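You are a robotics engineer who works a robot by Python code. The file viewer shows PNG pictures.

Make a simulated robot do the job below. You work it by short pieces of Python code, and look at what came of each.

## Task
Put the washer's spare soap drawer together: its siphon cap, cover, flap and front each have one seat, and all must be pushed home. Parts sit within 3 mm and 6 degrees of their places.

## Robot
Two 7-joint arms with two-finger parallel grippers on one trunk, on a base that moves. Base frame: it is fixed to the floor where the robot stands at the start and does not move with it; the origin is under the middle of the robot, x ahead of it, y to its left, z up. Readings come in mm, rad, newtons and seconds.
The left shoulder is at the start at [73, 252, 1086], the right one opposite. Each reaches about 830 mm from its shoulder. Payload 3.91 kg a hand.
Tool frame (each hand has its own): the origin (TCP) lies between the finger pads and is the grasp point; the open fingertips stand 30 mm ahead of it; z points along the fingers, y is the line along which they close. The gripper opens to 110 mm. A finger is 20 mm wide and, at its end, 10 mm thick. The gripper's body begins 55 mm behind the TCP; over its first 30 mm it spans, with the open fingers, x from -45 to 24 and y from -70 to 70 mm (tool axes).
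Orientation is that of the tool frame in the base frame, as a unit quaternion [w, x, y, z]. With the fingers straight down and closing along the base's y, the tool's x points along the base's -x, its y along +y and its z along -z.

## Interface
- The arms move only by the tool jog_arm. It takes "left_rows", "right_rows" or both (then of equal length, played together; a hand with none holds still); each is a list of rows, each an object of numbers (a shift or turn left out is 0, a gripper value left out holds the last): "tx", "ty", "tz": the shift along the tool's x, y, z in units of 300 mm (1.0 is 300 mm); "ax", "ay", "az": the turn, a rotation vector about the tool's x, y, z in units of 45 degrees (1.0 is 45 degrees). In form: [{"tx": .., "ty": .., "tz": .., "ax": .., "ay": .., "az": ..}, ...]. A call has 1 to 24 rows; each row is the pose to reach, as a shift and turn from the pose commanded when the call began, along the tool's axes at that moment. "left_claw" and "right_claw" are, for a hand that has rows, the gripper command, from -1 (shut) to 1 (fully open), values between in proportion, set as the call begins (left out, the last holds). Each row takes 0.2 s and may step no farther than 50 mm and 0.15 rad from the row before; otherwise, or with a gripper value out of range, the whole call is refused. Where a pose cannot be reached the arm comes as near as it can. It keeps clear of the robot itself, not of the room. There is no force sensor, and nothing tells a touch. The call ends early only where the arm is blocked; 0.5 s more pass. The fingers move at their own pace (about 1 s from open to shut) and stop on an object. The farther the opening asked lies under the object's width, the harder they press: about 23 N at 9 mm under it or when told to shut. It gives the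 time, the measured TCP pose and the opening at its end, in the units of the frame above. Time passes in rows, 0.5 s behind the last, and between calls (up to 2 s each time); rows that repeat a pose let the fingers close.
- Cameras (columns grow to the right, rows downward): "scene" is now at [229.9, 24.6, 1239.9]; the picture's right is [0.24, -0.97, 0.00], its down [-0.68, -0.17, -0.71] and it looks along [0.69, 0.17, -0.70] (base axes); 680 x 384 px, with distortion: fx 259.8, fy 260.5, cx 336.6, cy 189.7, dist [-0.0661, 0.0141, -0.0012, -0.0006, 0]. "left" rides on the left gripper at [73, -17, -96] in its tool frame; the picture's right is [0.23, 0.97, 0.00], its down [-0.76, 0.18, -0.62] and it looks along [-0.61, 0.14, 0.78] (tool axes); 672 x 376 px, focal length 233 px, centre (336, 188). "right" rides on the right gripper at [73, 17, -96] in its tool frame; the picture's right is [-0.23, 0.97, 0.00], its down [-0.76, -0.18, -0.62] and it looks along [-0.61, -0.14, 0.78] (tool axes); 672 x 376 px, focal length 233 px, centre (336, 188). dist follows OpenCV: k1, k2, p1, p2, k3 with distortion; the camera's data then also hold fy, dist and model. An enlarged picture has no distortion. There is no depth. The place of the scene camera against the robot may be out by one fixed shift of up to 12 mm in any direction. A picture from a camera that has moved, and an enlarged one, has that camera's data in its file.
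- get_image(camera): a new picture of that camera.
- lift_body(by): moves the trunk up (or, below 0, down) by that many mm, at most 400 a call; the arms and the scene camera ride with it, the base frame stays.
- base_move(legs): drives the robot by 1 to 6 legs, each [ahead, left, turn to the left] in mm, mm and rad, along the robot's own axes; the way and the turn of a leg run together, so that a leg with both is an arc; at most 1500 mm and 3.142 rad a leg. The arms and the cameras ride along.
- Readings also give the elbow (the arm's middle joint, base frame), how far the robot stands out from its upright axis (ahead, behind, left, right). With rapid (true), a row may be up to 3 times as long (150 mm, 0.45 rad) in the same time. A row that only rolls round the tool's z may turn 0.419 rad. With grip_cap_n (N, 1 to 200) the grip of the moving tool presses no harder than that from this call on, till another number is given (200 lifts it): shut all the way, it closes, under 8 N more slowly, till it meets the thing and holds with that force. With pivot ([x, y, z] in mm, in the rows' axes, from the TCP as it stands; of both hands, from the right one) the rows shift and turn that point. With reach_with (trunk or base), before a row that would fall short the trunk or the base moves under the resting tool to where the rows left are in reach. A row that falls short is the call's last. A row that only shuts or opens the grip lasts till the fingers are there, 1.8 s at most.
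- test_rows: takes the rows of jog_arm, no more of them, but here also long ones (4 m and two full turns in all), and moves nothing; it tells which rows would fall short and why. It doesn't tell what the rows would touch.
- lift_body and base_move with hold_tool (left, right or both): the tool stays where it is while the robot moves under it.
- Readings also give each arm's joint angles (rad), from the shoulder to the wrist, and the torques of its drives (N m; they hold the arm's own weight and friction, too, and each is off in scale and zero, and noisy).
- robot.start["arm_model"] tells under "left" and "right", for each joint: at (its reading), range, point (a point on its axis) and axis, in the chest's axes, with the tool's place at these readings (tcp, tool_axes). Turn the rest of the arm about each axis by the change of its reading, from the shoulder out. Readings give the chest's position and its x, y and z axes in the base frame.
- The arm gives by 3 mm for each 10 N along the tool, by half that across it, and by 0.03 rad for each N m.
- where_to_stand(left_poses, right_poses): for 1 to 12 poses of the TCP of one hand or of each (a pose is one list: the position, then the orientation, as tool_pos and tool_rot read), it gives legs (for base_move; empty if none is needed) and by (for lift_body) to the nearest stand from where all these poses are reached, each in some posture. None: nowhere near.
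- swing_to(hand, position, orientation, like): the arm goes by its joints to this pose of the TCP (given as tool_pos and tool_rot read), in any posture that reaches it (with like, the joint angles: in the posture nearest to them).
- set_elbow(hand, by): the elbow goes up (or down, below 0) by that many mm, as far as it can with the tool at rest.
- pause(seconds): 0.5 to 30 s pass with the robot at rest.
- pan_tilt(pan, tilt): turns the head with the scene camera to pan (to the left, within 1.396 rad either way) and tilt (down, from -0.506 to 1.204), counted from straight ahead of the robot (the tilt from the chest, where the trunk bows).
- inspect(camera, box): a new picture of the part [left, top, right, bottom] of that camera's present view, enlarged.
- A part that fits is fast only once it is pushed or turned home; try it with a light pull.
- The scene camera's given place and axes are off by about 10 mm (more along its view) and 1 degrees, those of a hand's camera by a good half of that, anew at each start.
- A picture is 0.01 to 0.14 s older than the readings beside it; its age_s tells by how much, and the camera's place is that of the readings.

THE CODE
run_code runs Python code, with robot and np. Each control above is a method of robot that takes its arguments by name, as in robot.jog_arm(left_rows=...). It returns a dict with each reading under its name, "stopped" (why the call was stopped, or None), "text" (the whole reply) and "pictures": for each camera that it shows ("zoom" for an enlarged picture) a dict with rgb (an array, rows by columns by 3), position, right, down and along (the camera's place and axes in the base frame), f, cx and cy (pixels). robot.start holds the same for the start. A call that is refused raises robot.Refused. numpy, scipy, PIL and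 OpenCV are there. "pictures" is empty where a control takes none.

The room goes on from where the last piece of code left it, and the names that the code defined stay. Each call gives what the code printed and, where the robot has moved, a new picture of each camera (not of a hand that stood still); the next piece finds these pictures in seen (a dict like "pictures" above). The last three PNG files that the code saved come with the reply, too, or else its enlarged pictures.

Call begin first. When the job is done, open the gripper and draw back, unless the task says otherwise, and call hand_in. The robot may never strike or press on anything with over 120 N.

Request:
begin()

```text
The code runs in /workdir/runs/start0.
time_s: 0.0
left_tool_pos: [421.2, 362.5, 1089.2]
left_tool_rot: [0.0, 0.0, 1.0, 0.0]
left_grip_width: 110.2
left_joint angles: [0.216, 2.143, 0.606, 1.934, 2.154, -1.571, 0.628]
left_joint torques: [7.35, 13.16, 7.08, -3.3, 0.03, 0.04, -0.05]
left_elbow: [157.9, 523.2, 1263.5]
right_tool_pos: [363.1, -42.5, 1119.5]
right_tool_rot: [0.001, 0.0, 1.0, -0.001]
right_grip_width: 109.8
right_joint angles: [2.318, 0.269, -1.072, 1.899, -1.166, 2.011, -1.368]
right_joint torques: [15.11, 1.61, 6.73, -2.16, 0.22, -0.06, 0.13]
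right_elbow: [392.3, -319.2, 1168.2]
trunk travel left (down, up): [-350.0, 164.0]
robot x, y, heading: [1.0, 3.1, -0.002]
stands out: [473.0, 306.0, 603.0, 382.0]
chest position: [56.9, -0.7, 1096.1]
chest axes: [[0.8595, 0.0, -0.5112], [0.0, 1.0, 0.0], [0.5112, 0.0, 0.8595]]
head pan, tilt: [0.246, 0.777]
at 0 s; pictures: scene, right, left
```

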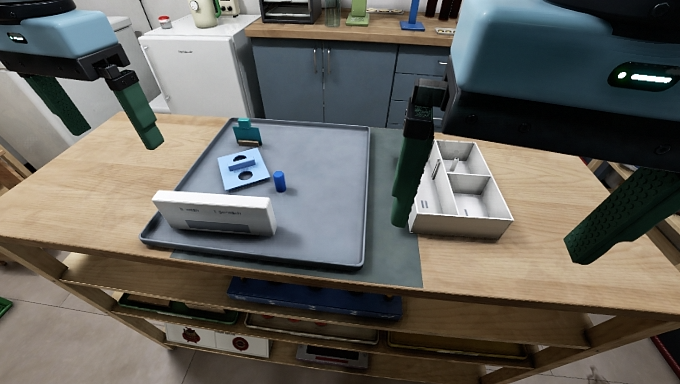

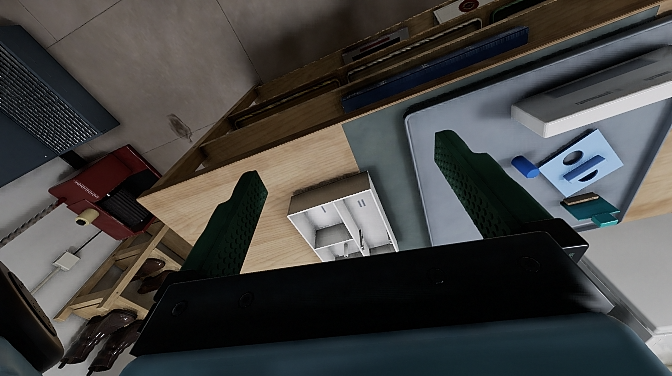

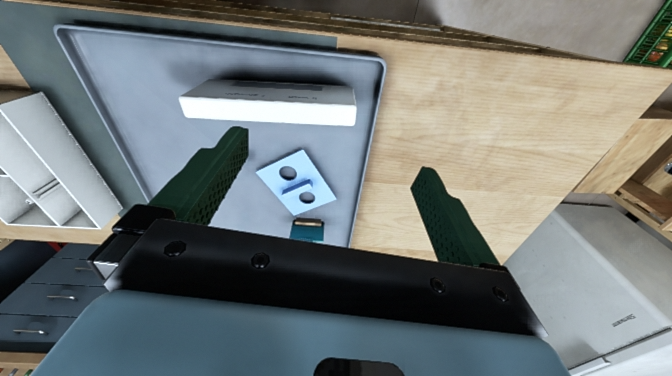

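```python
import os
from PIL import Image
print(os.getcwd())
print(robot.start.keys())
print(robot.start['arm_model'])
for k,v in robot.start['pictures'].items():
    print(k,{a:b for a,b in v.items() if a!='rgb'})
r=robot.inspect(camera='scene',box=[400,120,530,250])
Image.fromarray(r['pictures']['zoom']['rgb']).save('a.png')
print({a:b for a,b in r['pictures']['zoom'].items() if a!='rgb'}, r['pictures']['zoom']['rgb'].shape)
r=robot.inspect(camera='scene',box=[190,105,310,205])
Image.fromarray(r['pictures']['zoom']['rgb']).save('b.png')
r=robot.inspect(camera='scene',box=[140,165,300,255])
Image.fromarray(r['pictures']['zoom']['rgb']).save('c.png')
print(r['text'])
```

```text
/workdir/runs/start0
dict_keys(['stopped', 'text', 'time_s', 'left_tool_pos', 'left_tool_rot', 'left_grip_width', 'left_joint angles', 'left_joint torques', 'left_elbow', 'right_tool_pos', 'right_tool_rot', 'right_grip_width', 'right_joint angles', 'right_joint torques', 'right_elbow', 'trunk travel left (down, up)', 'robot x, y, heading', 'stands out', 'chest position', 'chest axes', 'head pan, tilt', 'pictures', 'arm_model'])
{'left': {'at': [0.2159, 2.14361, 0.60563, 1.93365, 2.15304, -1.57027, 0.62762], 'range': [[-1.15192, 2.96706], [-0.40143, 2.56563], [-2.56563, 2.56563], [0.03491, 2.51327], [-2.86234, 2.86234], [-2.00713, 2.00713], [-3.00197, 3.00197]], 'point': [[20.0, 182.0, 0.0], [20.0, 252.0, 0.0], [8.4, 335.9, 52.9], [2.4, 522.4, 195.5], [75.0, 485.0, 257.8], [220.5, 362.5, 344.3], [248.6, 362.5, 297.0]], 'axis': [[0.0, -1.0, 0.0], [0.9768, 0.0, 0.2141], [0.1161, -0.8404, -0.5294], [0.704, 0.4456, -0.553], [-0.6962, 0.5867, -0.4136], [-0.5042, -0.8098, -0.3001], [-0.5114, -0.0001, 0.8594]], 'slides': [False, False, False, False, False, False, False], 'tcp': [317.6, 362.5, 181.0], 'tool_axes':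 [[-0.8594, -0.0006, -0.5114], [-0.0005, 1.0, -0.0002], [0.5114, 0.0001, -0.8594]]}, 'right': {'at': [2.31762, 0.26861, -1.07093, 1.89822, -1.16605, 2.00992, -1.36851], 'range': [[-1.15192, 2.96706], [-0.40143, 2.56563], [-2.56563, 2.56563], [0.03491, 2.51327], [-2.86234, 2.86234], [-2.00713, 2.00713], [-3.00197, 3.00197]], 'point': [[20.0, -182.0, 0.0], [20.0, -252.0, 0.0], [90.6, -278.5, 65.4], [250.8, -314.9, 233.3], [232.7, -227.2, 283.5], [154.6, -42.0, 340.4], [182.7, -42.0, 293.2]], 'axis': [[0.0, -1.0, 0.0], [0.6793, 0.0, -0.7339], [0.7075, -0.2654, 0.6549], [-0.6896, -0.4621, 0.5577], [-0.3739, 0.8866, 0.2723], [-0.8416, -0.201, -0.5012], [0.5117, 0.0001, -0.8592]], 'slides': [False, False, False, False, False, False, False], 'tcp': [251.8, -41.9, 177.2], 'tool_axes': [[-0.8592, -0.0001, -0.5117], [-0.0001, 1.0, 0.0], [0.5117, 0.0001, -0.8592]]}}
scene {'position': array([ 229.9,   24.6, 1239.9]), 'right': array([ 0.2435, -0.9699,  0.    ]), 'down': array([-0.6798, -0.1707, -0.7133]), 'along': array([ 0.6918,  0.1737, -0.7009]), 'f': 259.8, 'cx': 336.6, 'cy': 189.7, 'fy': 260.5, 'dist': array([-0.0661,  0.0141, -0.0012, -0.0006,  0.    ]), 'model': 'radial', 'age_s': 0.021}
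right {'position': array([ 289.6,  -25. , 1215.9]), 'right': array([2.281e-01, 9.737e-01, 1.000e-04]), 'down': array([ 0.7615, -0.1785,  0.6231]), 'along': array([ 0.6067, -0.1421, -0.7821]), 'f': 233.0, 'cx': 336.0, 'cy': 188.0, 'age_s': 0.045}
left {'position': array([ 347.5,  344.3, 1185.2]), 'right': array([-2.286e-01,  9.735e-01, -4.000e-04]), 'down': array([0.7612, 0.179 , 0.6233]), 'along': array([ 0.6069,  0.1422, -0.782 ]), 'f': 233.0, 'cx': 336.0, 'cy': 188.0, 'age_s': 0.051}
{'position': array([ 229.9,   24.6, 1239.9]), 'right': array([ 0.2435, -0.9699,  0.    ]), 'down': array([-0.6798, -0.1707, -0.7133]), 'along': array([ 0.6918,  0.1737, -0.7009]), 'f': 741.3, 'cx': -38.2, 'cy': 205.7, 'age_s': 0.021} (385, 680, 3)
4.05 times; it has an f, cx and cy of its own
at 0 s; pictures: a.png, b.png, c.png
```

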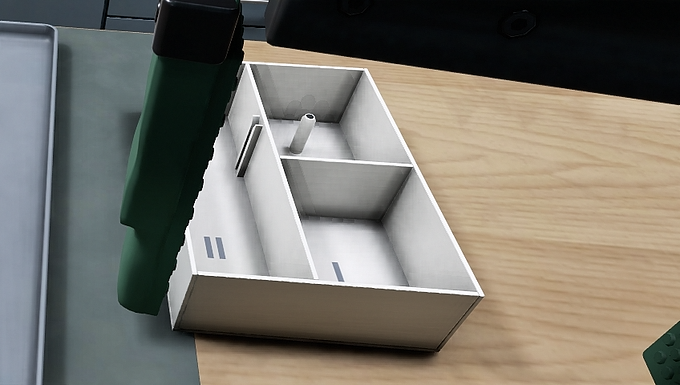

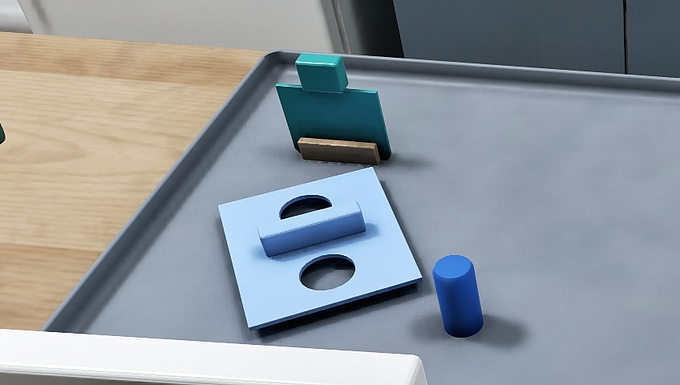

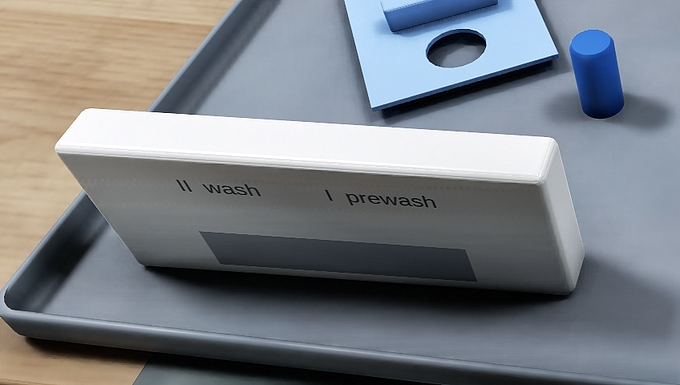

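```python
lib = r'''
import numpy as np, cv2
from PIL import Image, ImageDraw
from scipy.spatial.transform import Rotation as Rot
np.set_printoptions(precision=2, suppress=True, linewidth=160)
def q2R(q): return Rot.from_quat([q[1],q[2],q[3],q[0]]).as_matrix()
def R2q(R):
    x,y,z,w=Rot.from_matrix(R).as_quat(); return [float(w),float(x),float(y),float(z)]
def camR(c):
    M=np.stack([c['right'],c['down'],c['along']],1).astype(float)
    u,s,vt=np.linalg.svd(M); return u@vt
def ray(c,uv):
    fy=c.get('fy',c['f'])
    if 'dist' in c and c['dist'] is not None:
        K=np.array([[c['f'],0,c['cx']],[0,fy,c['cy']],[0,0,1.]])
        x,y=cv2.undistortPoints(np.array([[uv]],float),K,np.array(c['dist'],float))[0,0]
    else:
        x,y=(uv[0]-c['cx'])/c['f'],(uv[1]-c['cy'])/fy
    d=camR(c)@np.array([x,y,1.]); return np.array(c['position'],float), d/np.linalg.norm(d)
def proj(c,P):
    P=np.atleast_2d(np.array(P,float))
    X=(P-np.array(c['position']))@camR(c)
    fy=c.get('fy',c['f'])
    if 'dist' in c and c['dist'] is not None:
        K=np.array([[c['f'],0,c['cx']],[0,fy,c['cy']],[0,0,1.]])
        return cv2.projectPoints(X,np.zeros(3),np.zeros(3),K,np.array(c['dist'],float))[0][:,0]
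    return np.stack([X[:,0]/X[:,2]*c['f']+c['cx'],X[:,1]/X[:,2]*fy+c['cy']],1)
def onz(c,uv,z):
    o,d=ray(c,uv); return o+d*(z-o[2])/d[2]
def tri(obs):
    A=np.zeros((3,3));b=np.zeros(3);rs=[]
    for c,uv in obs:
        o,d=ray(c,uv); M=np.eye(3)-np.outer(d,d); A+=M; b+=M@o; rs.append((o,M))
    P=np.linalg.solve(A,b)
    return P,[round(float(np.linalg.norm(M@(P-o))),2) for o,M in rs]
def Rz(deg): return Rot.from_euler('z',deg,degrees=True).as_matrix()
def Ry(deg): return Rot.from_euler('y',deg,degrees=True).as_matrix()
def Rx(deg): return Rot.from_euler('x',deg,degrees=True).as_matrix()
DOWN=np.diag([-1.,1,-1])
def save(c,name,scale=1):
    im=Image.fromarray(c['rgb'])
    if scale!=1: im=im.resize((int(im.width*scale),int(im.height*scale)),Image.LANCZOS)
    im.save(name)
'''
open('lib.py','w').write(lib)
exec(lib)
S=robot.start['pictures']
s,l,rr=S['scene'],S['left'],S['right']
print('cap top',tri([(s,(279,173)),(rr,(519,161))]))
print('cover hole near',tri([(s,(245,175)),(rr,(572,157)),(l,(287,173))]))
print('cover hole far',tri([(s,(239.5,157)),(rr,(589,176)),(l,(307,197))]))
print('drawer front right top',tri([(s,(513,220)),(rr,(287,215))]))
print('drawer front right bot',tri([(s,(498,239)),(rr,(293,195))]))
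print('tray corner',tri([(s,(362,266)),(rr,(406,114)),(l,(56,25))]))
print('front top L',tri([(s,(152,199)),(l,(356,106))]))
print('front top R',tri([(s,(267,206)),(l,(179,97)),(rr,(546,123))]))
```

```text
cap top (array([520.97, 191.24, 946.9 ]), [12.14, 12.14])
cover hole near (array([579.49, 315.35, 876.06]), [4.03, 0.81, 3.43])
cover hole far (array([624.4 , 354.03, 880.37]), [6.86, 1.28, 7.35])
drawer front right top (array([ 492.32, -146.05,  984.14]), [6.97, 6.97])
drawer front right bot (array([ 494.58, -145.76,  938.8 ]), [7.44, 7.44])
tray corner (array([440.06,  42.46, 869.27]), [6.59, 6.05, 2.49])
front top L (array([426.88, 383.14, 942.77]), [2.07, 2.07])
front top R (array([463.65, 200.36, 936.93]), [4.79, 3.86, 2.94])
at 0 s; pictures: none, as the robot has not moved
```

```python
lib2 = r'''
ST={'last':robot.start}
PICS={}
def upd(r):
    if 'left_tool_pos' in r: ST['last']=r
    return r
def pose(h,r=None):
    r=r or ST['last']
    return np.array(r[h+'_tool_pos'],float), q2R(r[h+'_tool_rot'])
def rows_rel(dp,rv,step=40.,astep=0.13,hold=0):
    dp=np.array(dp,float); rv=np.array(rv,float)
    n=int(max(1,np.ceil(np.linalg.norm(dp)/step),np.ceil(np.linalg.norm(rv)/astep)))
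    out=[]
    for i in range(1,n+1):
        a=dp*i/n/300.; b=rv*i/n/(np.pi/4)
        out.append(dict(tx=float(a[0]),ty=float(a[1]),tz=float(a[2]),ax=float(b[0]),ay=float(b[1]),az=float(b[2])))
    return out+[out[-1]]*hold
def rows_to(h,p,R=None,step=40.,astep=0.13,hold=0):
    p0,R0=pose(h)
    if R is None: R=R0
    return rows_rel(R0.T@(np.array(p,float)-p0),Rot.from_matrix(R0.T@R).as_rotvec(),step,astep,hold)
def brief(r,hs=('left','right')):
    for h in hs:
        p,R=pose(h,r)
        print(h,'p',p,'rot(vs DOWN, deg)',np.degrees(Rot.from_matrix(R@DOWN.T).as_rotvec()),'w',r[h+'_grip_width'],'stopped',r['stopped'])
def goto(h,p,R=None,step=40.,astep=0.13,hold=0,claw=None,quiet=False,**kw):
    for k in range(4):
        rows=rows_to(h,p,R,step,astep,hold)
        more=len(rows)>24
        a={h+'_rows':rows[:24]}
        if claw is not None: a[h+'_claw']=claw
        r=upd(robot.jog_arm(**a,**kw))
        if r['stopped'] or not more: break
    if not quiet or r['stopped']: brief(r,(h,))
    return r
def shift(h,d,step=40.,hold=0,claw=None,quiet=False,**kw):
    p0,R0=pose(h)
    a={h+'_rows':rows_rel(R0.T@np.array(d,float),[0,0,0],step,0.13,hold)}
    if claw is not None: a[h+'_claw']=claw
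    r=upd(robot.jog_arm(**a,**kw))
    if not quiet or r['stopped']: brief(r,(h,))
    return r
def grip(h,w,n=1,**kw):
    r=upd(robot.jog_arm(**{h+'_rows':[dict(tx=0.)]*n,h+'_claw':float(np.clip(w/55.-1,-1,1))},**kw)); brief(r,(h,)); return r
def test(h,p,R=None):
    r=robot.test_rows(**{h+'_rows':rows_to(h,p,R,step=1e4,astep=10)}); print(r['text']); return r
def snap(cam,name,box=None,file=None):
    r=robot.get_image(camera=cam) if box is None else robot.inspect(camera=cam,box=[int(b) for b in box])
    c=dict(list(r['pictures'].values())[0]); c['cam']=cam
    if cam!='scene': c['tool']=pose(cam)
    PICS[name]=c
    if file: save(c,file)
    return c
'''
open('lib2.py','w').write(lib2)
exec(lib2)
r=goto('right',[500,-130,1080],DOWN)
print(r['text'])
r=goto('left',[560,330,1060],DOWN)
snap('right','r1');snap('left','l1');snap('scene','s1')
```

```text
right p [ 500.3 -130.8 1076.8] rot(vs DOWN, deg) [0. 0. 0.] w 109.8 stopped None
time_s: 1.5
left_tool_pos: [421.3, 362.4, 1089.4]
left_tool_rot: [0.0, 0.0, 1.0, 0.0]
left_grip_width: 110.2
left_joint angles: [0.218, 2.143, 0.607, 1.932, 2.154, -1.573, 0.627]
left_joint torques: [7.08, 13.96, 7.04, -3.34, 0.02, 0.04, -0.02]
left_elbow: [157.7, 521.1, 1260.5]
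right_tool_pos: [500.3, -130.8, 1076.8]
right_tool_rot: [0.0, 0.0, 1.0, 0.0]
right_grip_width: 109.8
right_joint angles: [2.464, 0.524, -1.504, 1.639, -1.237, 1.785, -1.979]
right_joint torques: [17.42, 0.99, 7.83, -1.94, 0.11, -0.13, 0.14]
right_elbow: [359.3, -392.3, 1193.2]
right joints allow a turn about the tool's z of: [5.236, -1.047]
trunk travel left (down, up): [-350.0, 164.0]
robot x, y, heading: [1.0, 3.1, -0.002]
stands out: [550.0, 306.0, 603.0, 459.0]
chest position: [57.0, 0.5, 1095.4]
chest axes: [[0.8589, 0.0, -0.5121], [0.0, 1.0, 0.0001], [0.5121, -0.0001, 0.8589]]
head pan, tilt: [0.246, 0.777]
left p [ 559.1  332.5 1060.8] rot(vs DOWN, deg) [0.   0.23 0.11] w 110.2 stopped None
at 3 s; pictures: scene, right, left
```

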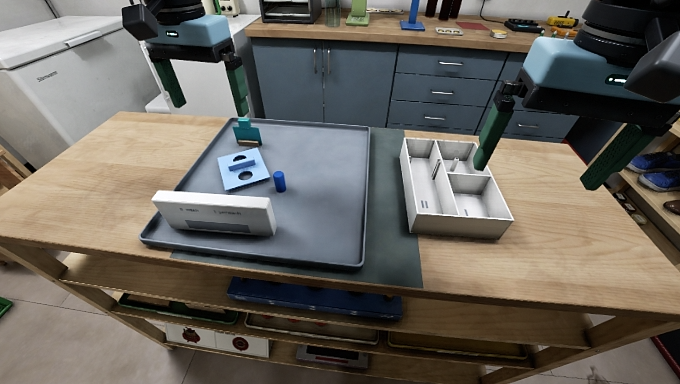

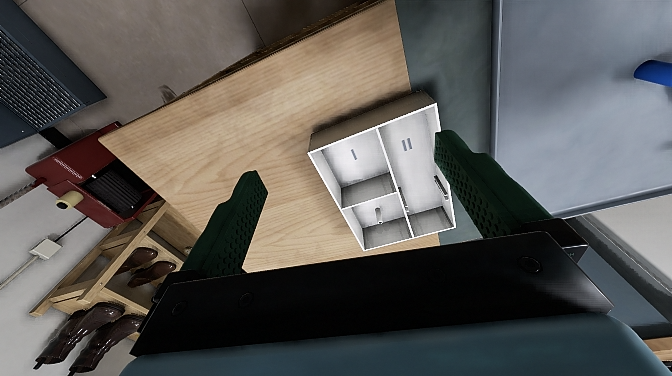

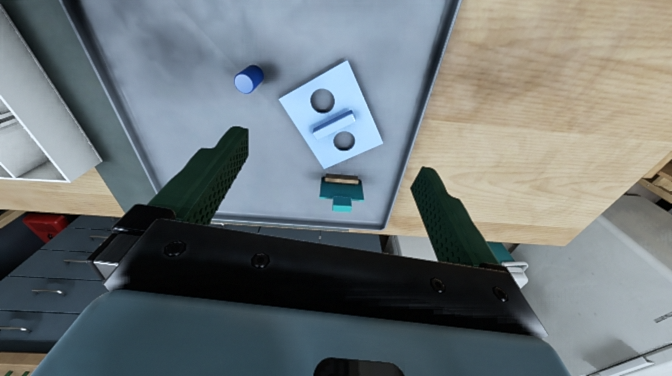

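```python
snap('right','r1z',[290,80,470,260],'a.png')
snap('left','l1z',[220,45,400,225],'b.png')
snap('scene','s1z',[385,125,525,245],'c.png')
for k in ['r1z','l1z','s1z']: print({a:b for a,b in PICS[k].items() if a not in('rgb','tool')},PICS[k]['rgb'].shape)
```

```text
{'position': array([ 425.9, -111.6, 1174.4]), 'right': array([ 0.23,  0.97, -0.  ]), 'down': array([ 0.76, -0.18,  0.62]), 'along': array([ 0.61, -0.14, -0.78]), 'f': 486.8, 'cx': 244.1, 'cy': 225.6, 'age_s': 0.032, 'cam': 'right'} (376, 672, 3)
{'position': array([ 485.5,  313.1, 1157.6]), 'right': array([-0.23,  0.97,  0.  ]), 'down': array([0.76, 0.18, 0.62]), 'along': array([ 0.6 ,  0.14, -0.78]), 'f': 486.8, 'cx': 390.3, 'cy': 298.7, 'age_s': 0.037, 'cam': 'left'} (376, 672, 3)
{'position': array([ 229.9,   24.8, 1240. ]), 'right': array([ 0.24, -0.97,  0.  ]), 'down': array([-0.68, -0.17, -0.71]), 'along': array([ 0.69,  0.17, -0.7 ]), 'f': 804.8, 'cx': -38.3, 'cy': 206.8, 'age_s': 0.041, 'cam': 'scene'} (385, 680, 3)
at 3 s; pictures: a.png, b.png, c.png
```

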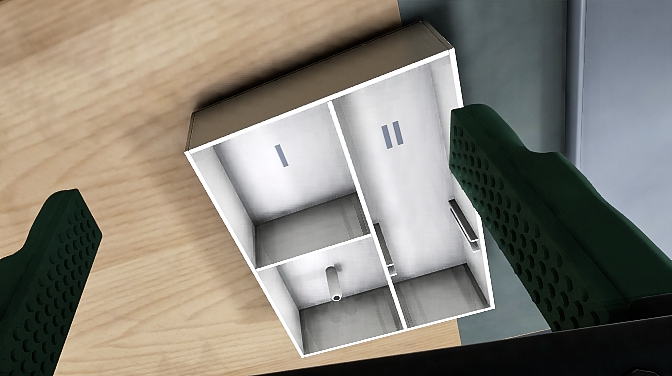

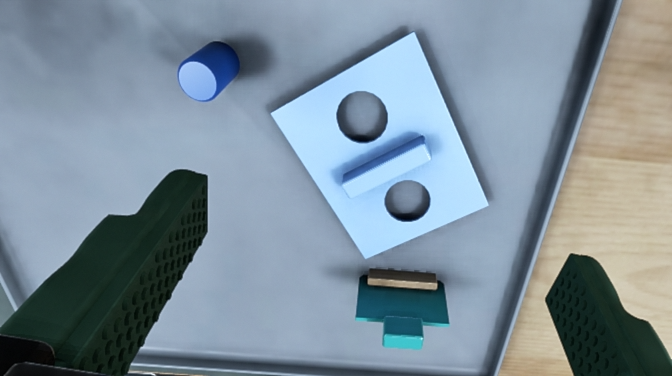

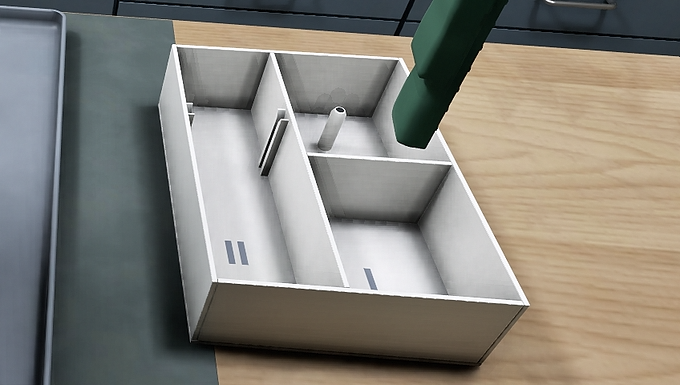

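```python
a,b,c=PICS['r1z'],PICS['s1z'],PICS['l1z']
for n,p,q in [('FL',(454,48),(214,281)),('FR',(185,152),(529,305)),('BR',(303,357),(402,58)),('BL',(494,308),(173,44)),('tube',(337,298),(340,110)),('FRbot',(192,113),(481,366)),('FLbot',(424,21),(192,341))]:
    print(n,tri([(a,p),(b,q)]))
print('tray corner',tri([(S['left'],(287,173)),(c,(362,117))]),tri([(S['left'],(307,197)),(c,(408,201))]))
print(tri([(S['left'],(256,172)),(c,(271,112))]),tri([(S['left'],(302,149)),(c,(414,32))]),tri([(S['left'],(336,199)),(c,(488,205))]),tri([(S['left'],(294,216)),(c,(366,258))]))
```

```text
FL (array([526.14, -31.94, 925.42]), [6.3, 6.3])
FR (array([ 555.22, -185.97,  918.76]), [8.84, 8.84])
BR (array([ 719.23, -139.23,  953.6 ]), [6.05, 6.05])
BL (array([718.15,   0.46, 939.12]), [3.04, 3.04])
tube (array([ 693.99, -108.1 ,  925.29]), [6.25, 6.25])
FRbot (array([ 557.14, -187.25,  862.17]), [8.83, 8.83])
FLbot (array([529.23, -31.23, 869.46]), [6.6, 6.6])
tray corner (array([578.72, 317.45, 872.18]), [1.42, 1.42]) (array([625.88, 357.28, 868.68]), [1.42, 1.42])
(array([588.53, 266.92, 871.33]), [0.41, 0.41]) (array([529.77, 335.27, 871.15]), [1.62, 1.62]) (array([614.51, 407.79, 873.51]), [1.16, 1.16]) (array([671.65, 339.62, 875.6 ]), [0.53, 0.53])
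at 3 s; pictures: none, as the robot has not moved
```

```python
views=[([600,-110,1040],DOWN),([610,-100,1030],Rz(-45)@DOWN),([620,-110,1030],Rz(-90)@DOWN)]
ims=[]
for i,(p,R) in enumerate(views):
    r=goto('right',p,R,hold=1)
    c=snap('right',f'r{i+2}',file=f'v{i}.png')
print(r['text'])
```

```text
right p [ 599.3 -110.8 1041.6] rot(vs DOWN, deg) [-0.11 -0.11  0.  ] w 109.8 stopped None
right p [ 609.3 -100.1 1028.5] rot(vs DOWN, deg) [  0.35   0.47 -45.03] w 109.8 stopped None
right p [ 622.  -110.  1031.4] rot(vs DOWN, deg) [ -0.25  -0.   -90.16] w 109.8 stopped None
time_s: 7.7
left_tool_pos: [560.7, 330.3, 1061.7]
left_tool_rot: [0.0, -0.001, 1.0, 0.0]
left_grip_width: 110.2
left_joint angles: [-0.239, 2.438, 0.799, 1.447, 2.168, -1.48, 0.483]
left_joint torques: [11.87, 7.34, 6.98, -3.41, 0.05, 0.01, -0.05]
left_elbow: [275.5, 451.0, 1260.6]
right_tool_pos: [622.0, -110.0, 1031.4]
right_tool_rot: [0.0, 0.708, 0.706, -0.002]
right_grip_width: 109.8
right_joint angles: [2.403, 0.257, -1.677, 1.056, -1.307, 1.691, -0.77]
right_joint torques: [21.63, 1.94, 6.79, -1.4, 0.19, -0.05, 0.13]
right_elbow: [388.5, -307.6, 1178.4]
right joints allow a turn about the tool's z of: [3.84, -2.094]
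trunk travel left (down, up): [-350.0, 164.0]
robot x, y, heading: [1.0, 3.1, -0.002]
stands out: [692.0, 306.0, 531.0, 380.0]
chest position: [55.9, -0.4, 1094.6]
chest axes: [[0.8591, 0.0, -0.5119], [0.0, 1.0, -0.0001], [0.5119, 0.0, 0.8591]]
head pan, tilt: [0.246, 0.777]
at 8 s; pictures: scene, right, v0.png, v1.png, v2.png
```

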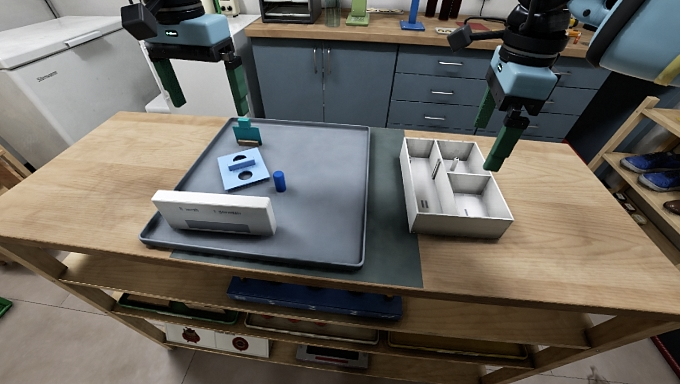

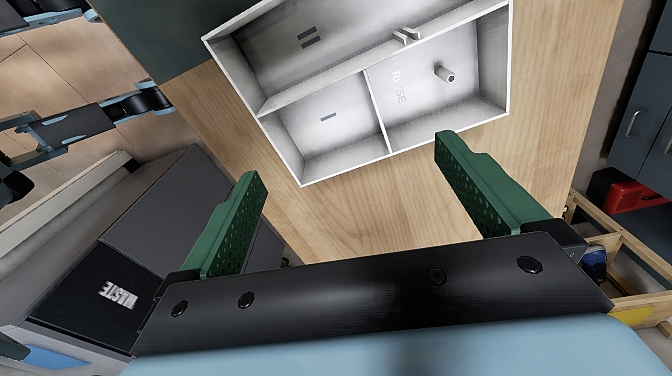

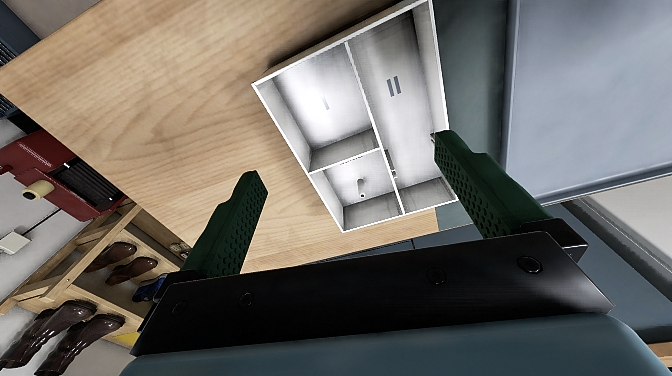

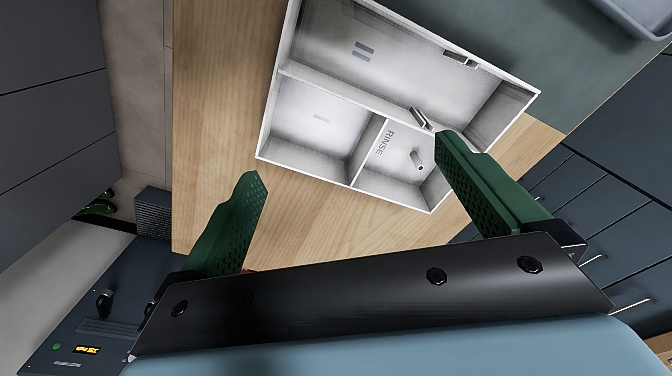

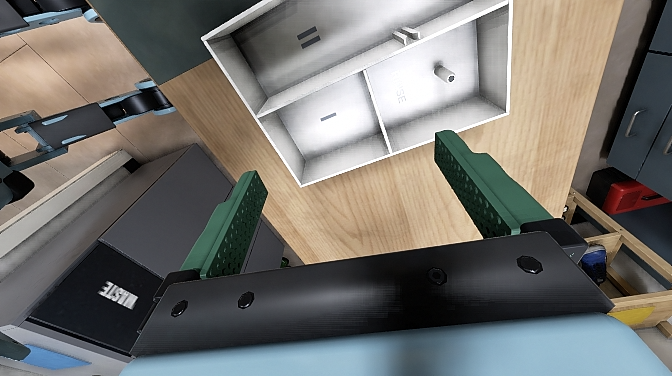

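```python
import time
lib3=r'''
def hires(cam,name,box=(0,0,672,376),z=3,file=None):
    W,H=672,376
    tw,th=W/z,H/z
    nx=int(np.ceil((box[2]-box[0])/(tw-4)-1e-6)); ny=int(np.ceil((box[3]-box[1])/(th-4)-1e-6))
    base=snap(cam,name+'_b')
    ow,oh=int((box[2]-box[0])*z),int((box[3]-box[1])*z)
    out=dict(base); out['f']=base['f']*z; out['cx']=(base['cx']-box[0])*z; out['cy']=(base['cy']-box[1])*z
    img=np.zeros((oh,ow,3),np.float32); wt=np.zeros((oh,ow),np.float32)
    xs=np.linspace(box[0],box[2]-tw,nx) if nx>1 else [(box[0]+box[2]-tw)/2]
    ys=np.linspace(box[1],box[3]-th,ny) if ny>1 else [(box[1]+box[3]-th)/2]
    for y in ys:
        for x in xs:
            x=min(max(x,0),W-tw); y=min(max(y,0),H-th)
            t=robot.inspect(camera=cam,box=[int(round(x)),int(round(y)),int(round(x+tw)),int(round(y+th))])['pictures']['zoom']
            s=out['f']/t['f']
            M=np.array([[s,0,out['cx']-s*t['cx']],[0,s,out['cy']-s*t['cy']]])
            h,w=t['rgb'].shape[:2]
            ww=np.minimum(np.minimum(np.arange(h)+1,h-np.arange(h))[:,None],np.minimum(np.arange(w)+1,w-np.arange(w))[None,:]).clip(0,20).astype(np.float32)
            a=cv2.warpAffine(t['rgb'].astype(np.float32),M,(ow,oh),flags=cv2.INTER_CUBIC,borderMode=cv2.BORDER_REPLICATE)
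            k=cv2.warpAffine(ww,M,(ow,oh))
            img+=a*k[...,None]; wt+=k
    out['rgb']=(img/np.maximum(wt,1e-6)[...,None]).clip(0,255).astype(np.uint8)
    PICS[name]=out
    if file: save(out,file)
    return out
'''
open('lib3.py','w').write(lib3); exec(lib3)
t=time.time()
c=hires('right','r4h',(190,0,530,200),3,'a.png')
print(time.time()-t)
r=robot.inspect(camera='right',box=[336-56,188-31,336+56,188+31]); z=r['pictures']['zoom']; print(z['f'],z['cx'],z['cy'],r['text'])
r=robot.inspect(camera='right',box=[0,0,224,125]); z=r['pictures']['zoom']; print(z['f'],z['cx'],z['cy'],r['text'])
```

```text
7.30861496925354
1398.2 336.0 188.0 6.00 times; it has an f, cx and cy of its own
699.1 1008.0 564.0 3.00 times; it has an f, cx and cy of its own
at 8 s; pictures: a.png
```

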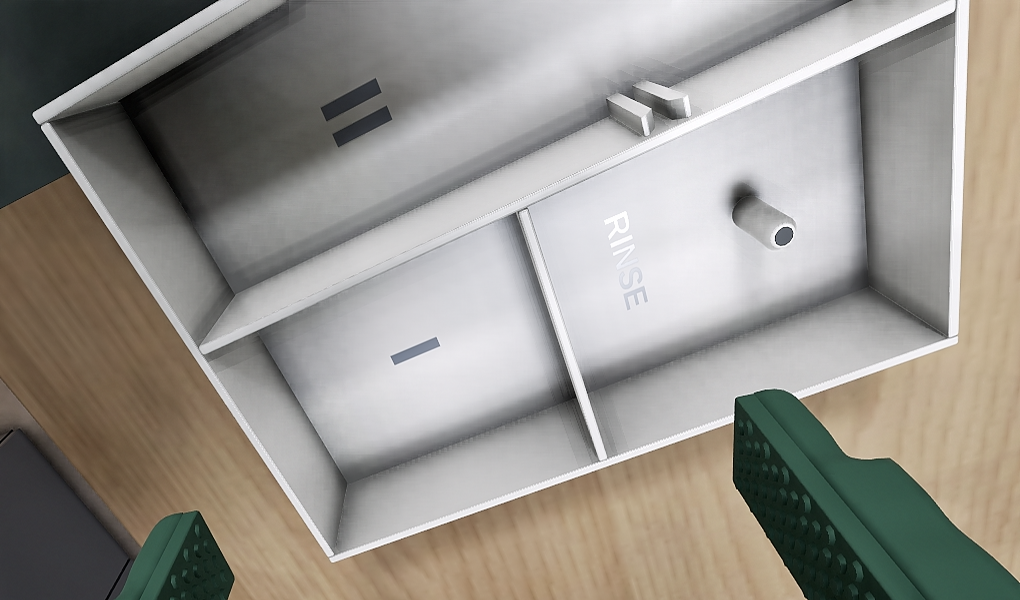

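```python
views=[([620,-150,1040],Rz(-90)@DOWN,(130,0,560,230)),([640,-110,1040],Rz(-135)@DOWN,(130,0,560,230))]
for i,(p,R,b) in enumerate(views):
    test('right',p,R)
    r=goto('right',p,R,hold=2)
    c=hires('right',f'r{i+5}h',b,2,file=f'v{i}.png')
print(r['text'])
```

```text
every row is in reach
right p [ 619.2 -149.1 1040.5] rot(vs DOWN, deg) [  0.25  -0.38 -89.68] w 109.8 stopped None
every row is in reach
right p [ 640.  -112.1 1039.4] rot(vs DOWN, deg) [  -0.29    0.15 -135.08] w 109.8 stopped None
time_s: 10.5
left_tool_pos: [559.6, 329.0, 1061.6]
left_tool_rot: [0.0, -0.001, 1.0, 0.0]
left_grip_width: 110.2
left_joint angles: [-0.243, 2.438, 0.798, 1.449, 2.166, -1.478, 0.483]
left_joint torques: [12.14, 6.79, 7.02, -3.42, 0.04, 0.02, -0.03]
left_elbow: [275.4, 449.9, 1262.3]
right_tool_pos: [640.0, -112.1, 1039.4]
right_tool_rot: [-0.001, 0.924, 0.382, -0.002]
right_grip_width: 109.8
right_joint angles: [2.423, 0.194, -1.733, 0.904, -1.264, 1.686, -0.08]
right_joint torques: [21.74, 1.77, 5.99, -1.78, 0.16, -0.14, 0.06]
right_elbow: [389.5, -289.9, 1181.5]
right joints allow a turn about the tool's z of: [3.142, -2.793]
trunk travel left (down, up): [-350.0, 164.0]
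robot x, y, heading: [1.0, 3.1, -0.002]
stands out: [731.0, 306.0, 531.0, 361.0]
chest position: [55.2, -0.5, 1095.4]
chest axes: [[0.8599, 0.0, -0.5105], [0.0, 1.0, 0.0001], [0.5105, -0.0001, 0.8599]]
head pan, tilt: [0.246, 0.777]
at 10 s; pictures: scene, right, v0.png, v1.png
```

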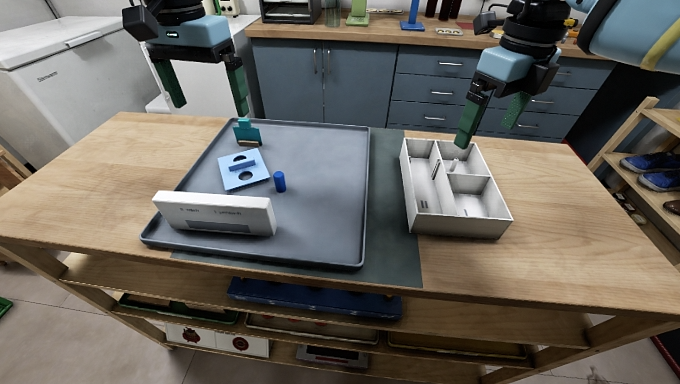

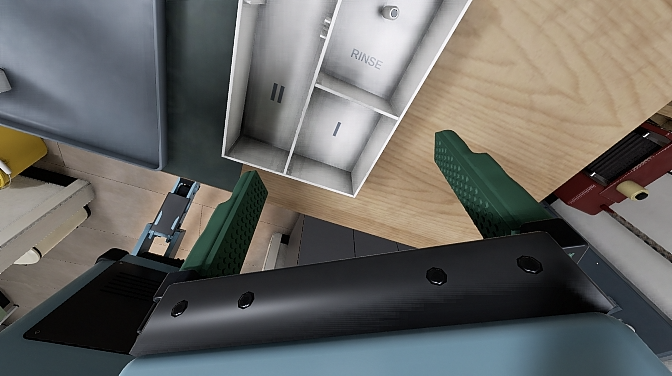

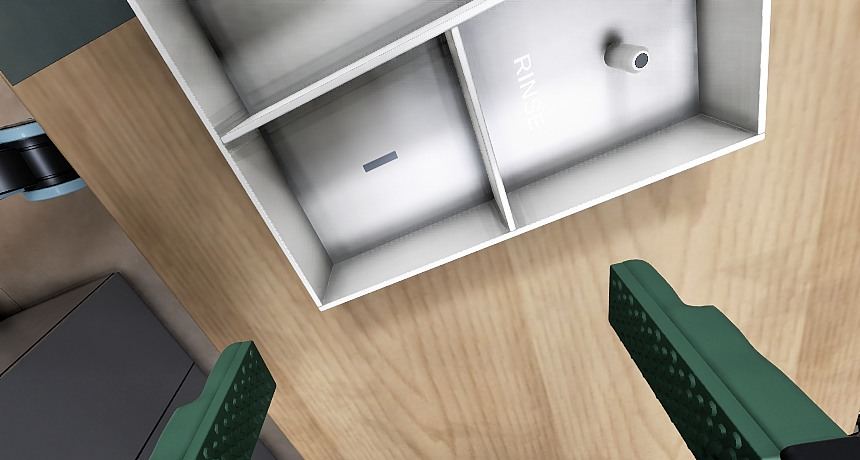

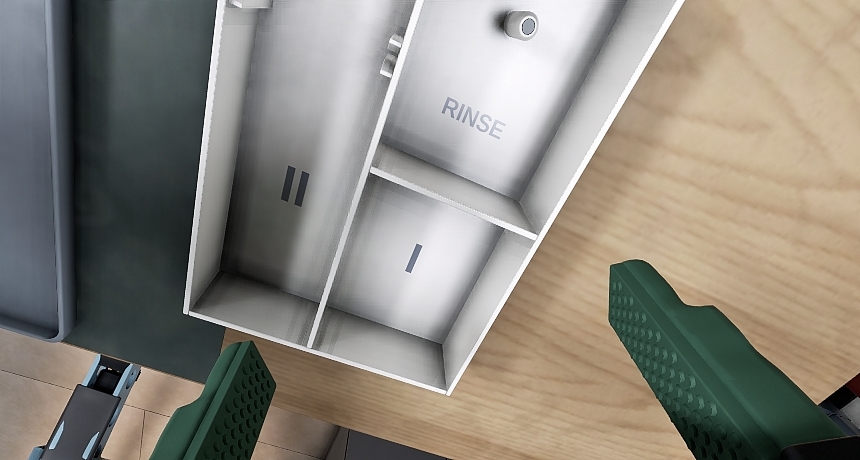

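```python
views=[([625,-50,1050],Rz(-90)@DOWN,(130,0,560,250)),([590,-110,1070],Ry(15)@DOWN,(200,0,520,250)),([590,-150,1040],Rz(40)@DOWN,(130,0,560,250))]
for i,(p,R,b) in enumerate(views):
    t=test('right',p,R)
    if 'every row' not in t['text']: continue
    r=goto('right',p,R,hold=2)
    c=hires('right',f'r{i+7}h',b,2,file=f'v{i}.png')
print(r['text'])
```

```text
every row is in reach
right p [ 624.1  -47.8 1050. ] rot(vs DOWN, deg) [ -0.25  -0.13 -89.84] w 109.8 stopped None
every row is in reach
right p [ 590.5 -111.2 1069.7] rot(vs DOWN, deg) [ 0.11 14.82  0.11] w 109.8 stopped None
every row is in reach
right p [ 588.9 -149.2 1039.5] rot(vs DOWN, deg) [ 0.12  0.12 39.73] w 109.8 stopped None
time_s: 17.4
left_tool_pos: [559.7, 329.3, 1061.6]
left_tool_rot: [0.0, -0.001, 1.0, 0.0]
left_grip_width: 110.2
left_joint angles: [-0.225, 2.44, 0.803, 1.442, 2.171, -1.492, 0.482]
left_joint torques: [11.58, 7.97, 6.91, -3.4, 0.04, 0.0, -0.04]
left_elbow: [276.3, 450.2, 1258.9]
right_tool_pos: [588.9, -149.2, 1039.5]
right_tool_rot: [-0.001, -0.34, 0.941, 0.001]
right_grip_width: 109.8
right_joint angles: [2.456, 0.428, -1.669, 1.293, -1.283, 1.698, -2.964]
right_joint torques: [19.93, 0.18, 7.54, -2.31, 0.28, 0.05, 0.05]
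right_elbow: [371.1, -361.6, 1184.7]
right joints allow a turn about the tool's z of: [6.283, 0.0]
trunk travel left (down, up): [-350.0, 164.0]
robot x, y, heading: [1.0, 3.1, -0.002]
stands out: [644.0, 308.0, 531.0, 434.0]
chest position: [56.2, 1.1, 1089.6]
chest axes: [[0.8559, 0.0, -0.5172], [0.0, 1.0, 0.0], [0.5172, 0.0, 0.8559]]
head pan, tilt: [0.246, 0.777]
at 17 s; pictures: scene, right, v0.png, v1.png, v2.png
```

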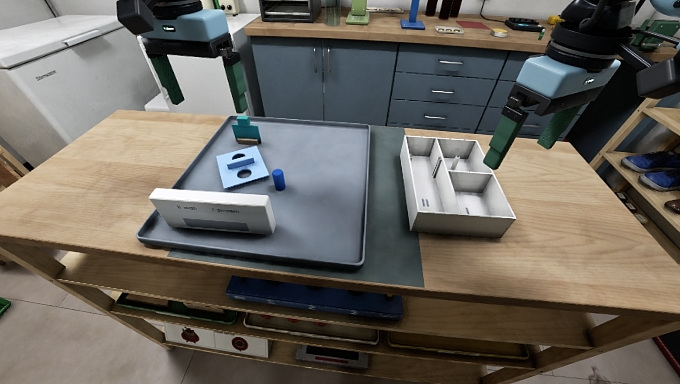

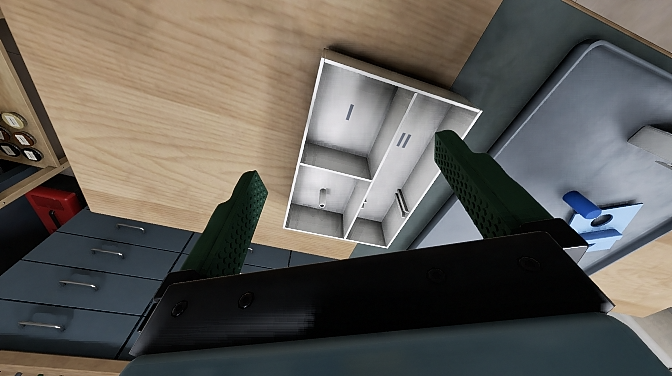

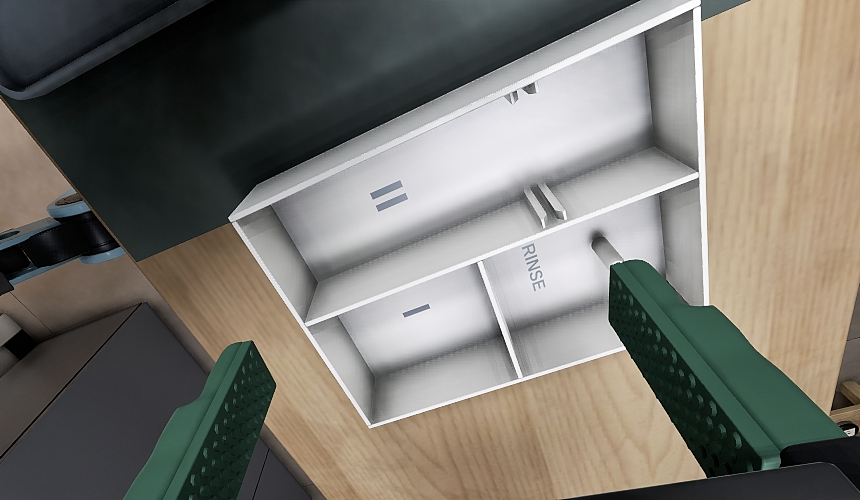

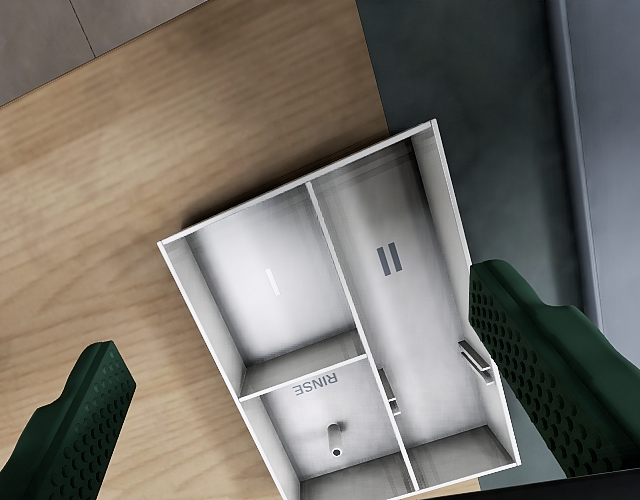

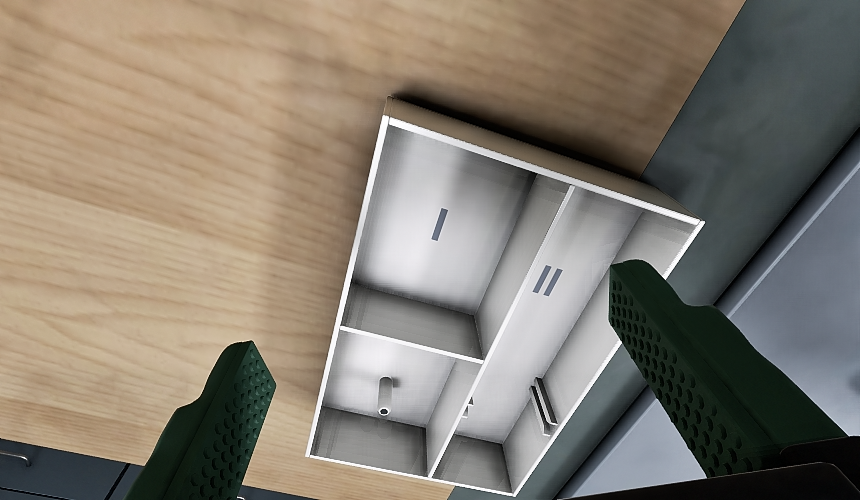

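```python
lib4=r'''
from scipy.optimize import least_squares
CAL={'left':np.zeros(6),'right':np.zeros(6),'scene':np.zeros(6)}
def fix(c,d=None):
    if d is None: d=CAL[c['cam']]
    R=camR(c); o=dict(c)
    o['position']=np.array(c['position'])+R@d[:3]
    R2=R@Rot.from_rotvec(np.radians(d[3:6])).as_matrix()
    o['right'],o['down'],o['along']=R2[:,0],R2[:,1],R2[:,2]
    return o
def C(n): return fix(PICS[n])
def bundle(OBS,cams,fixed={}):
    names=sorted({k for v in OBS.values() for k in v if sum(k in w for w in OBS.values())>1 and k not in fixed})
    P0=[tri([(C(n),v[k]) for n,v in OBS.items() if k in v])[0] for k in names]
    x0=np.concatenate([CAL[c] for c in cams]+P0)
    def un(x):
        cal=dict(CAL); cal.update({c:x[6*i:6*i+6] for i,c in enumerate(cams)})
        P=dict(zip(names,x[6*len(cams):].reshape(-1,3))); P.update(fixed); return cal,P
    def res(x,det=False):
        cal,P=un(x); out=[]; D={}
        for n,v in OBS.items():
            c=fix(PICS[n],cal[PICS[n]['cam']])
            for k,uv in v.items():
                if k in P:
                    dist=np.linalg.norm(P[k]-c['position'])
                    e=(proj(c,P[k])[0]-uv)/c['f']*dist
                    out+=list(e/0.5); D[(n,k)]=e
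        for c in cams: out+=list(cal[c]/np.array([5,5,7,.6,.6,.6])/(2 if c=='scene' else 1))
        return D if det else np.array(out)
    s=least_squares(res,x0,loss='soft_l1')
    cal,P=un(s.x); D=res(s.x,True)
    cov=np.linalg.inv(s.jac.T@s.jac); sd=np.sqrt(np.diag(cov))
    for i,c in enumerate(cams): print(c,cal[c],'sd',sd[6*i:6*i+6])
    print('rms mm',np.sqrt(np.mean([e@e for e in D.values()])))
    for k,e in D.items():
        if np.linalg.norm(e)>1.0: print('  big',k,e)
    for i,k in enumerate(names): print(k,P[k],'sd',sd[6*len(cams)+3*i:][:3])
    return cal,P
'''
open('lib4.py','w').write(lib4); exec(lib4)
OBS={
'r1z':dict(FL=(454,48),FR=(185,152),BR=(303,357),BL=(494,308),tube=(337,298),I=(281.5,155.5),IIa=(398,133),IIb=(387,136.5)),
'r4h':dict(FL=(33,115),FR=(332,562),BR=(958,342),tube=(784,236),I=(415,351),IIa=(351,100),IIb=(362,126)),
'r5h':dict(FR=(321,311),BR=(765,137),tube=(641,60),I=(380.5,161.5)),
'r6h':dict(FL=(183,313),FR=(449,396),tube=(528,26),I=(413.5,258),IIa=(288.5,183.5),IIb=(302,188.5)),
'r7h':dict(FL=(229,219),FR=(370,428),I=(416,310.5),IIa=(386,190),IIb=(391.5,202.5)),
'r8h':dict(FL=(436,119),FR=(157,243),BL=(521,464),tube=(337,452),I=(272.5,281.5),IIb=(383,262),IIa=(395,257.5)),
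'r9h':dict(FL=(705,222),FR=(384,115),BR=(306,457),BL=(514,496),tube=(384,412),I=(439.5,224.5),IIb=(541.5,279),IIa=(553,281.5)),
}
cal,P=bundle(OBS,['right'])
```

```text
right [-3.36 -6.74  0.46  0.19 -0.45  0.69] sd [0.83 0.9  1.05 0.12 0.15 0.18]
rms mm 0.5862103338187642
  big ('r6h', 'FL') [ 0.86 -0.76]
  big ('r6h', 'FR') [ 0.55 -1.23]
  big ('r8h', 'I') [1.05 0.02]
  big ('r8h', 'IIb') [ 1.3  -0.55]
BL [746.54   7.08 910.76] sd [1.5  1.06 1.83]
BR [ 770.78 -148.75  912.29] sd [0.84 0.57 1.27]
FL [530.3  -27.96 912.18] sd [0.5  0.41 1.19]
FR [ 555.49 -183.98  911.99] sd [0.31 0.35 1.14]
I [ 601.71 -130.49  860.88] sd [0.24 0.25 1.23]
IIa [603.47 -47.69 860.88] sd [0.35 0.36 1.24]
IIb [604.74 -55.31 860.76] sd [0.34 0.34 1.22]
tube [ 724.12 -110.72  894.33] sd [0.6  0.42 1.33]
at 17 s; pictures: none, as the robot has not moved
```

```python
CAL['right']=cal['right']; PD=dict(P)
goto('right',[480,-300,1080],DOWN)
views=[([620,320,1020],DOWN,(130,0,560,250)),([600,320,1020],Rz(-90)@DOWN,(100,0,640,250)),([540,300,1030],Rz(-175)@DOWN,(100,0,600,250))]
for i,(p,R,b) in enumerate(views):
    t=test('left',p,R)
    if 'every row' not in t['text']: continue
    r=goto('left',p,R,hold=2)
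    c=hires('left',f'l{i+2}h',b,2,file=f'v{i}.png')
print(r['text'])
```

```text
right p [ 481.6 -300.8 1078.9] rot(vs DOWN, deg) [ 0.23 -0.23 -0.11] w 109.8 stopped None
every row is in reach
left p [ 620.2  321.2 1019. ] rot(vs DOWN, deg) [0.   0.   0.11] w 110.2 stopped None
every row is in reach
left p [ 601.6  320.9 1020.1] rot(vs DOWN, deg) [ -0.13  -0.38 -90.24] w 110.2 stopped None
every row is in reach
left p [ 538.8  298.1 1030. ] rot(vs DOWN, deg) [  -0.18    0.53 -175.07] w 110.2 stopped None
time_s: 26.4
left_tool_pos: [538.8, 298.1, 1030.0]
left_tool_rot: [-0.003, 0.999, 0.043, -0.001]
left_grip_width: 110.2
left_joint angles: [-0.545, 2.302, 1.286, 1.607, 1.888, -1.649, -2.32]
left_joint torques: [12.33, 4.9, 8.04, -2.12, 0.09, -0.07, 0.01]
left_elbow: [291.8, 480.0, 1185.5]
right_tool_pos: [480.6, -300.2, 1078.5]
right_tool_rot: [0.0, 0.0, 1.0, 0.0]
right_grip_width: 109.8
right_joint angles: [2.634, 0.949, -1.693, 1.778, -1.208, 1.799, -2.288]
right_joint torques: [14.84, -2.74, 7.6, -2.61, 0.26, 0.08, 0.08]
right_elbow: [266.4, -504.1, 1187.0]
left joints allow a turn about the tool's z of: [0.698, -5.411]
trunk travel left (down, up): [-344.0, 171.0]
robot x, y, heading: [1.0, 3.1, -0.002]
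stands out: [639.0, 307.0, 555.0, 576.0]
chest position: [56.5, -0.2, 1092.2]
chest axes: [[0.8569, 0.0, -0.5154], [0.0, 1.0, 0.0], [0.5154, 0.0, 0.8569]]
head pan, tilt: [0.246, 0.777]
at 26 s; pictures: scene, right, left, v0.png, v1.png, v2.png
```

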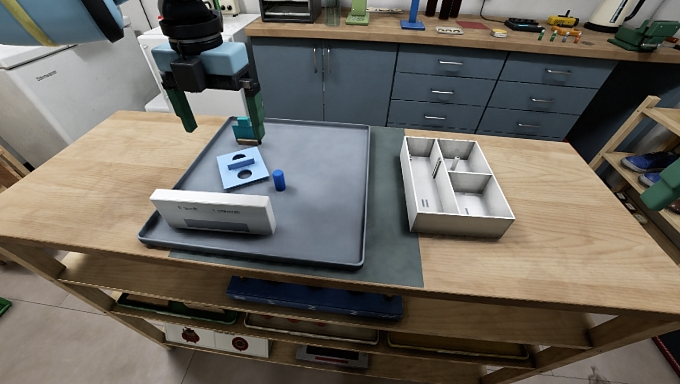

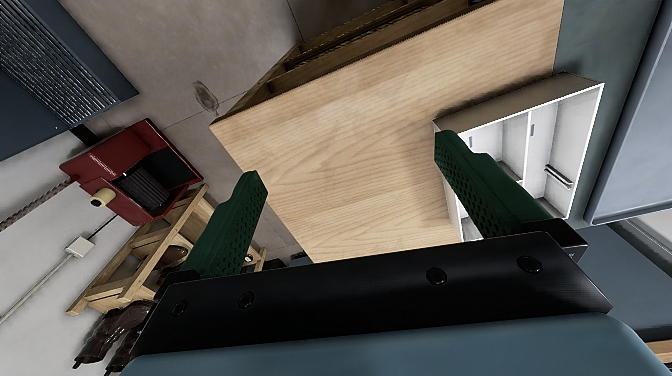

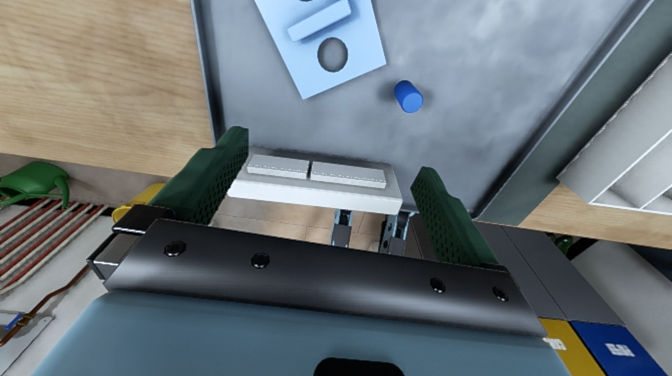

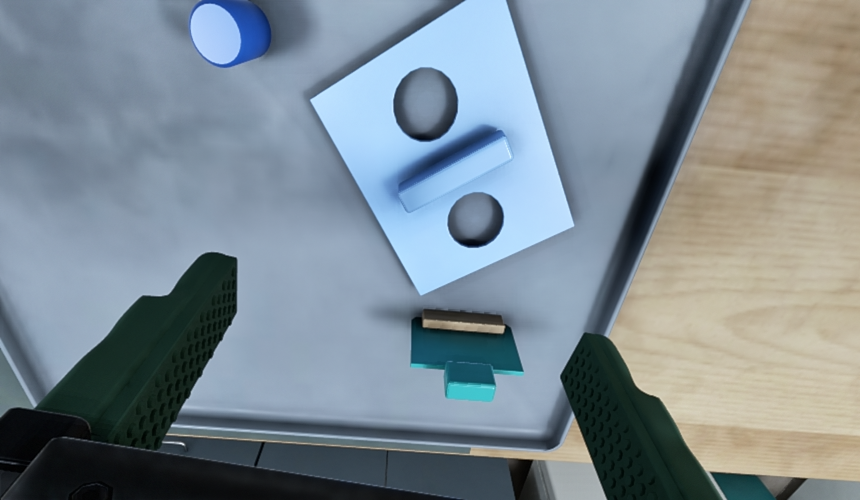

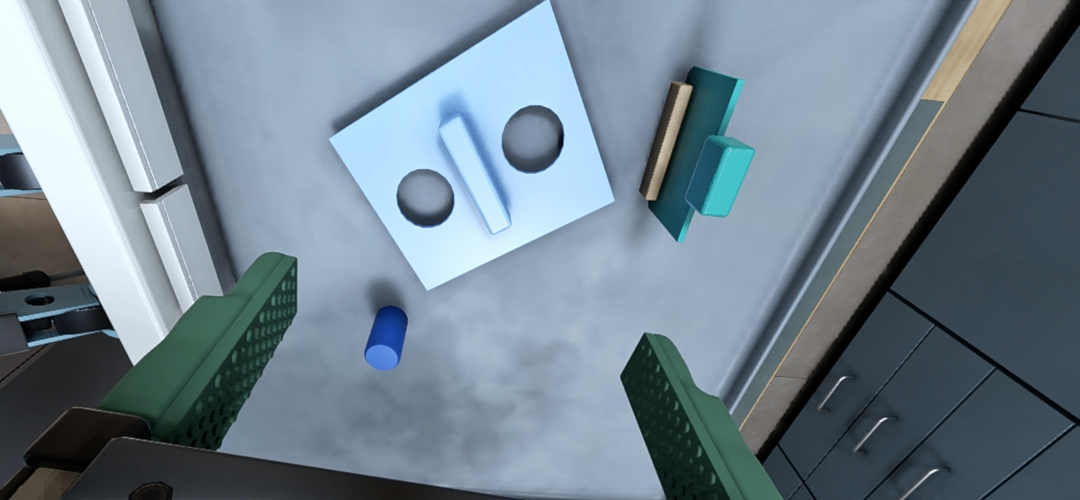

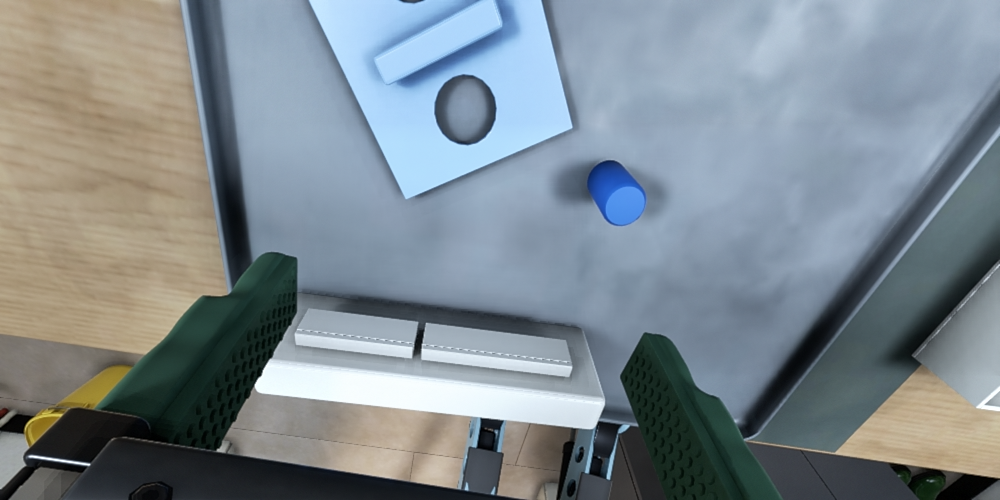

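```python
c=hires('left','l4z',(215,130,415,225),6,file='a.png')
p=[560,290,990];R=Rz(-175)@Ry(-15)@DOWN
test('left',p,R)
p=[520,290,1010];R=Rz(-175)@Ry(-20)@DOWN
test('left',p,R)
```

```text
every row is in reach
every row is in reach
at 26 s; pictures: scene, a.png
```

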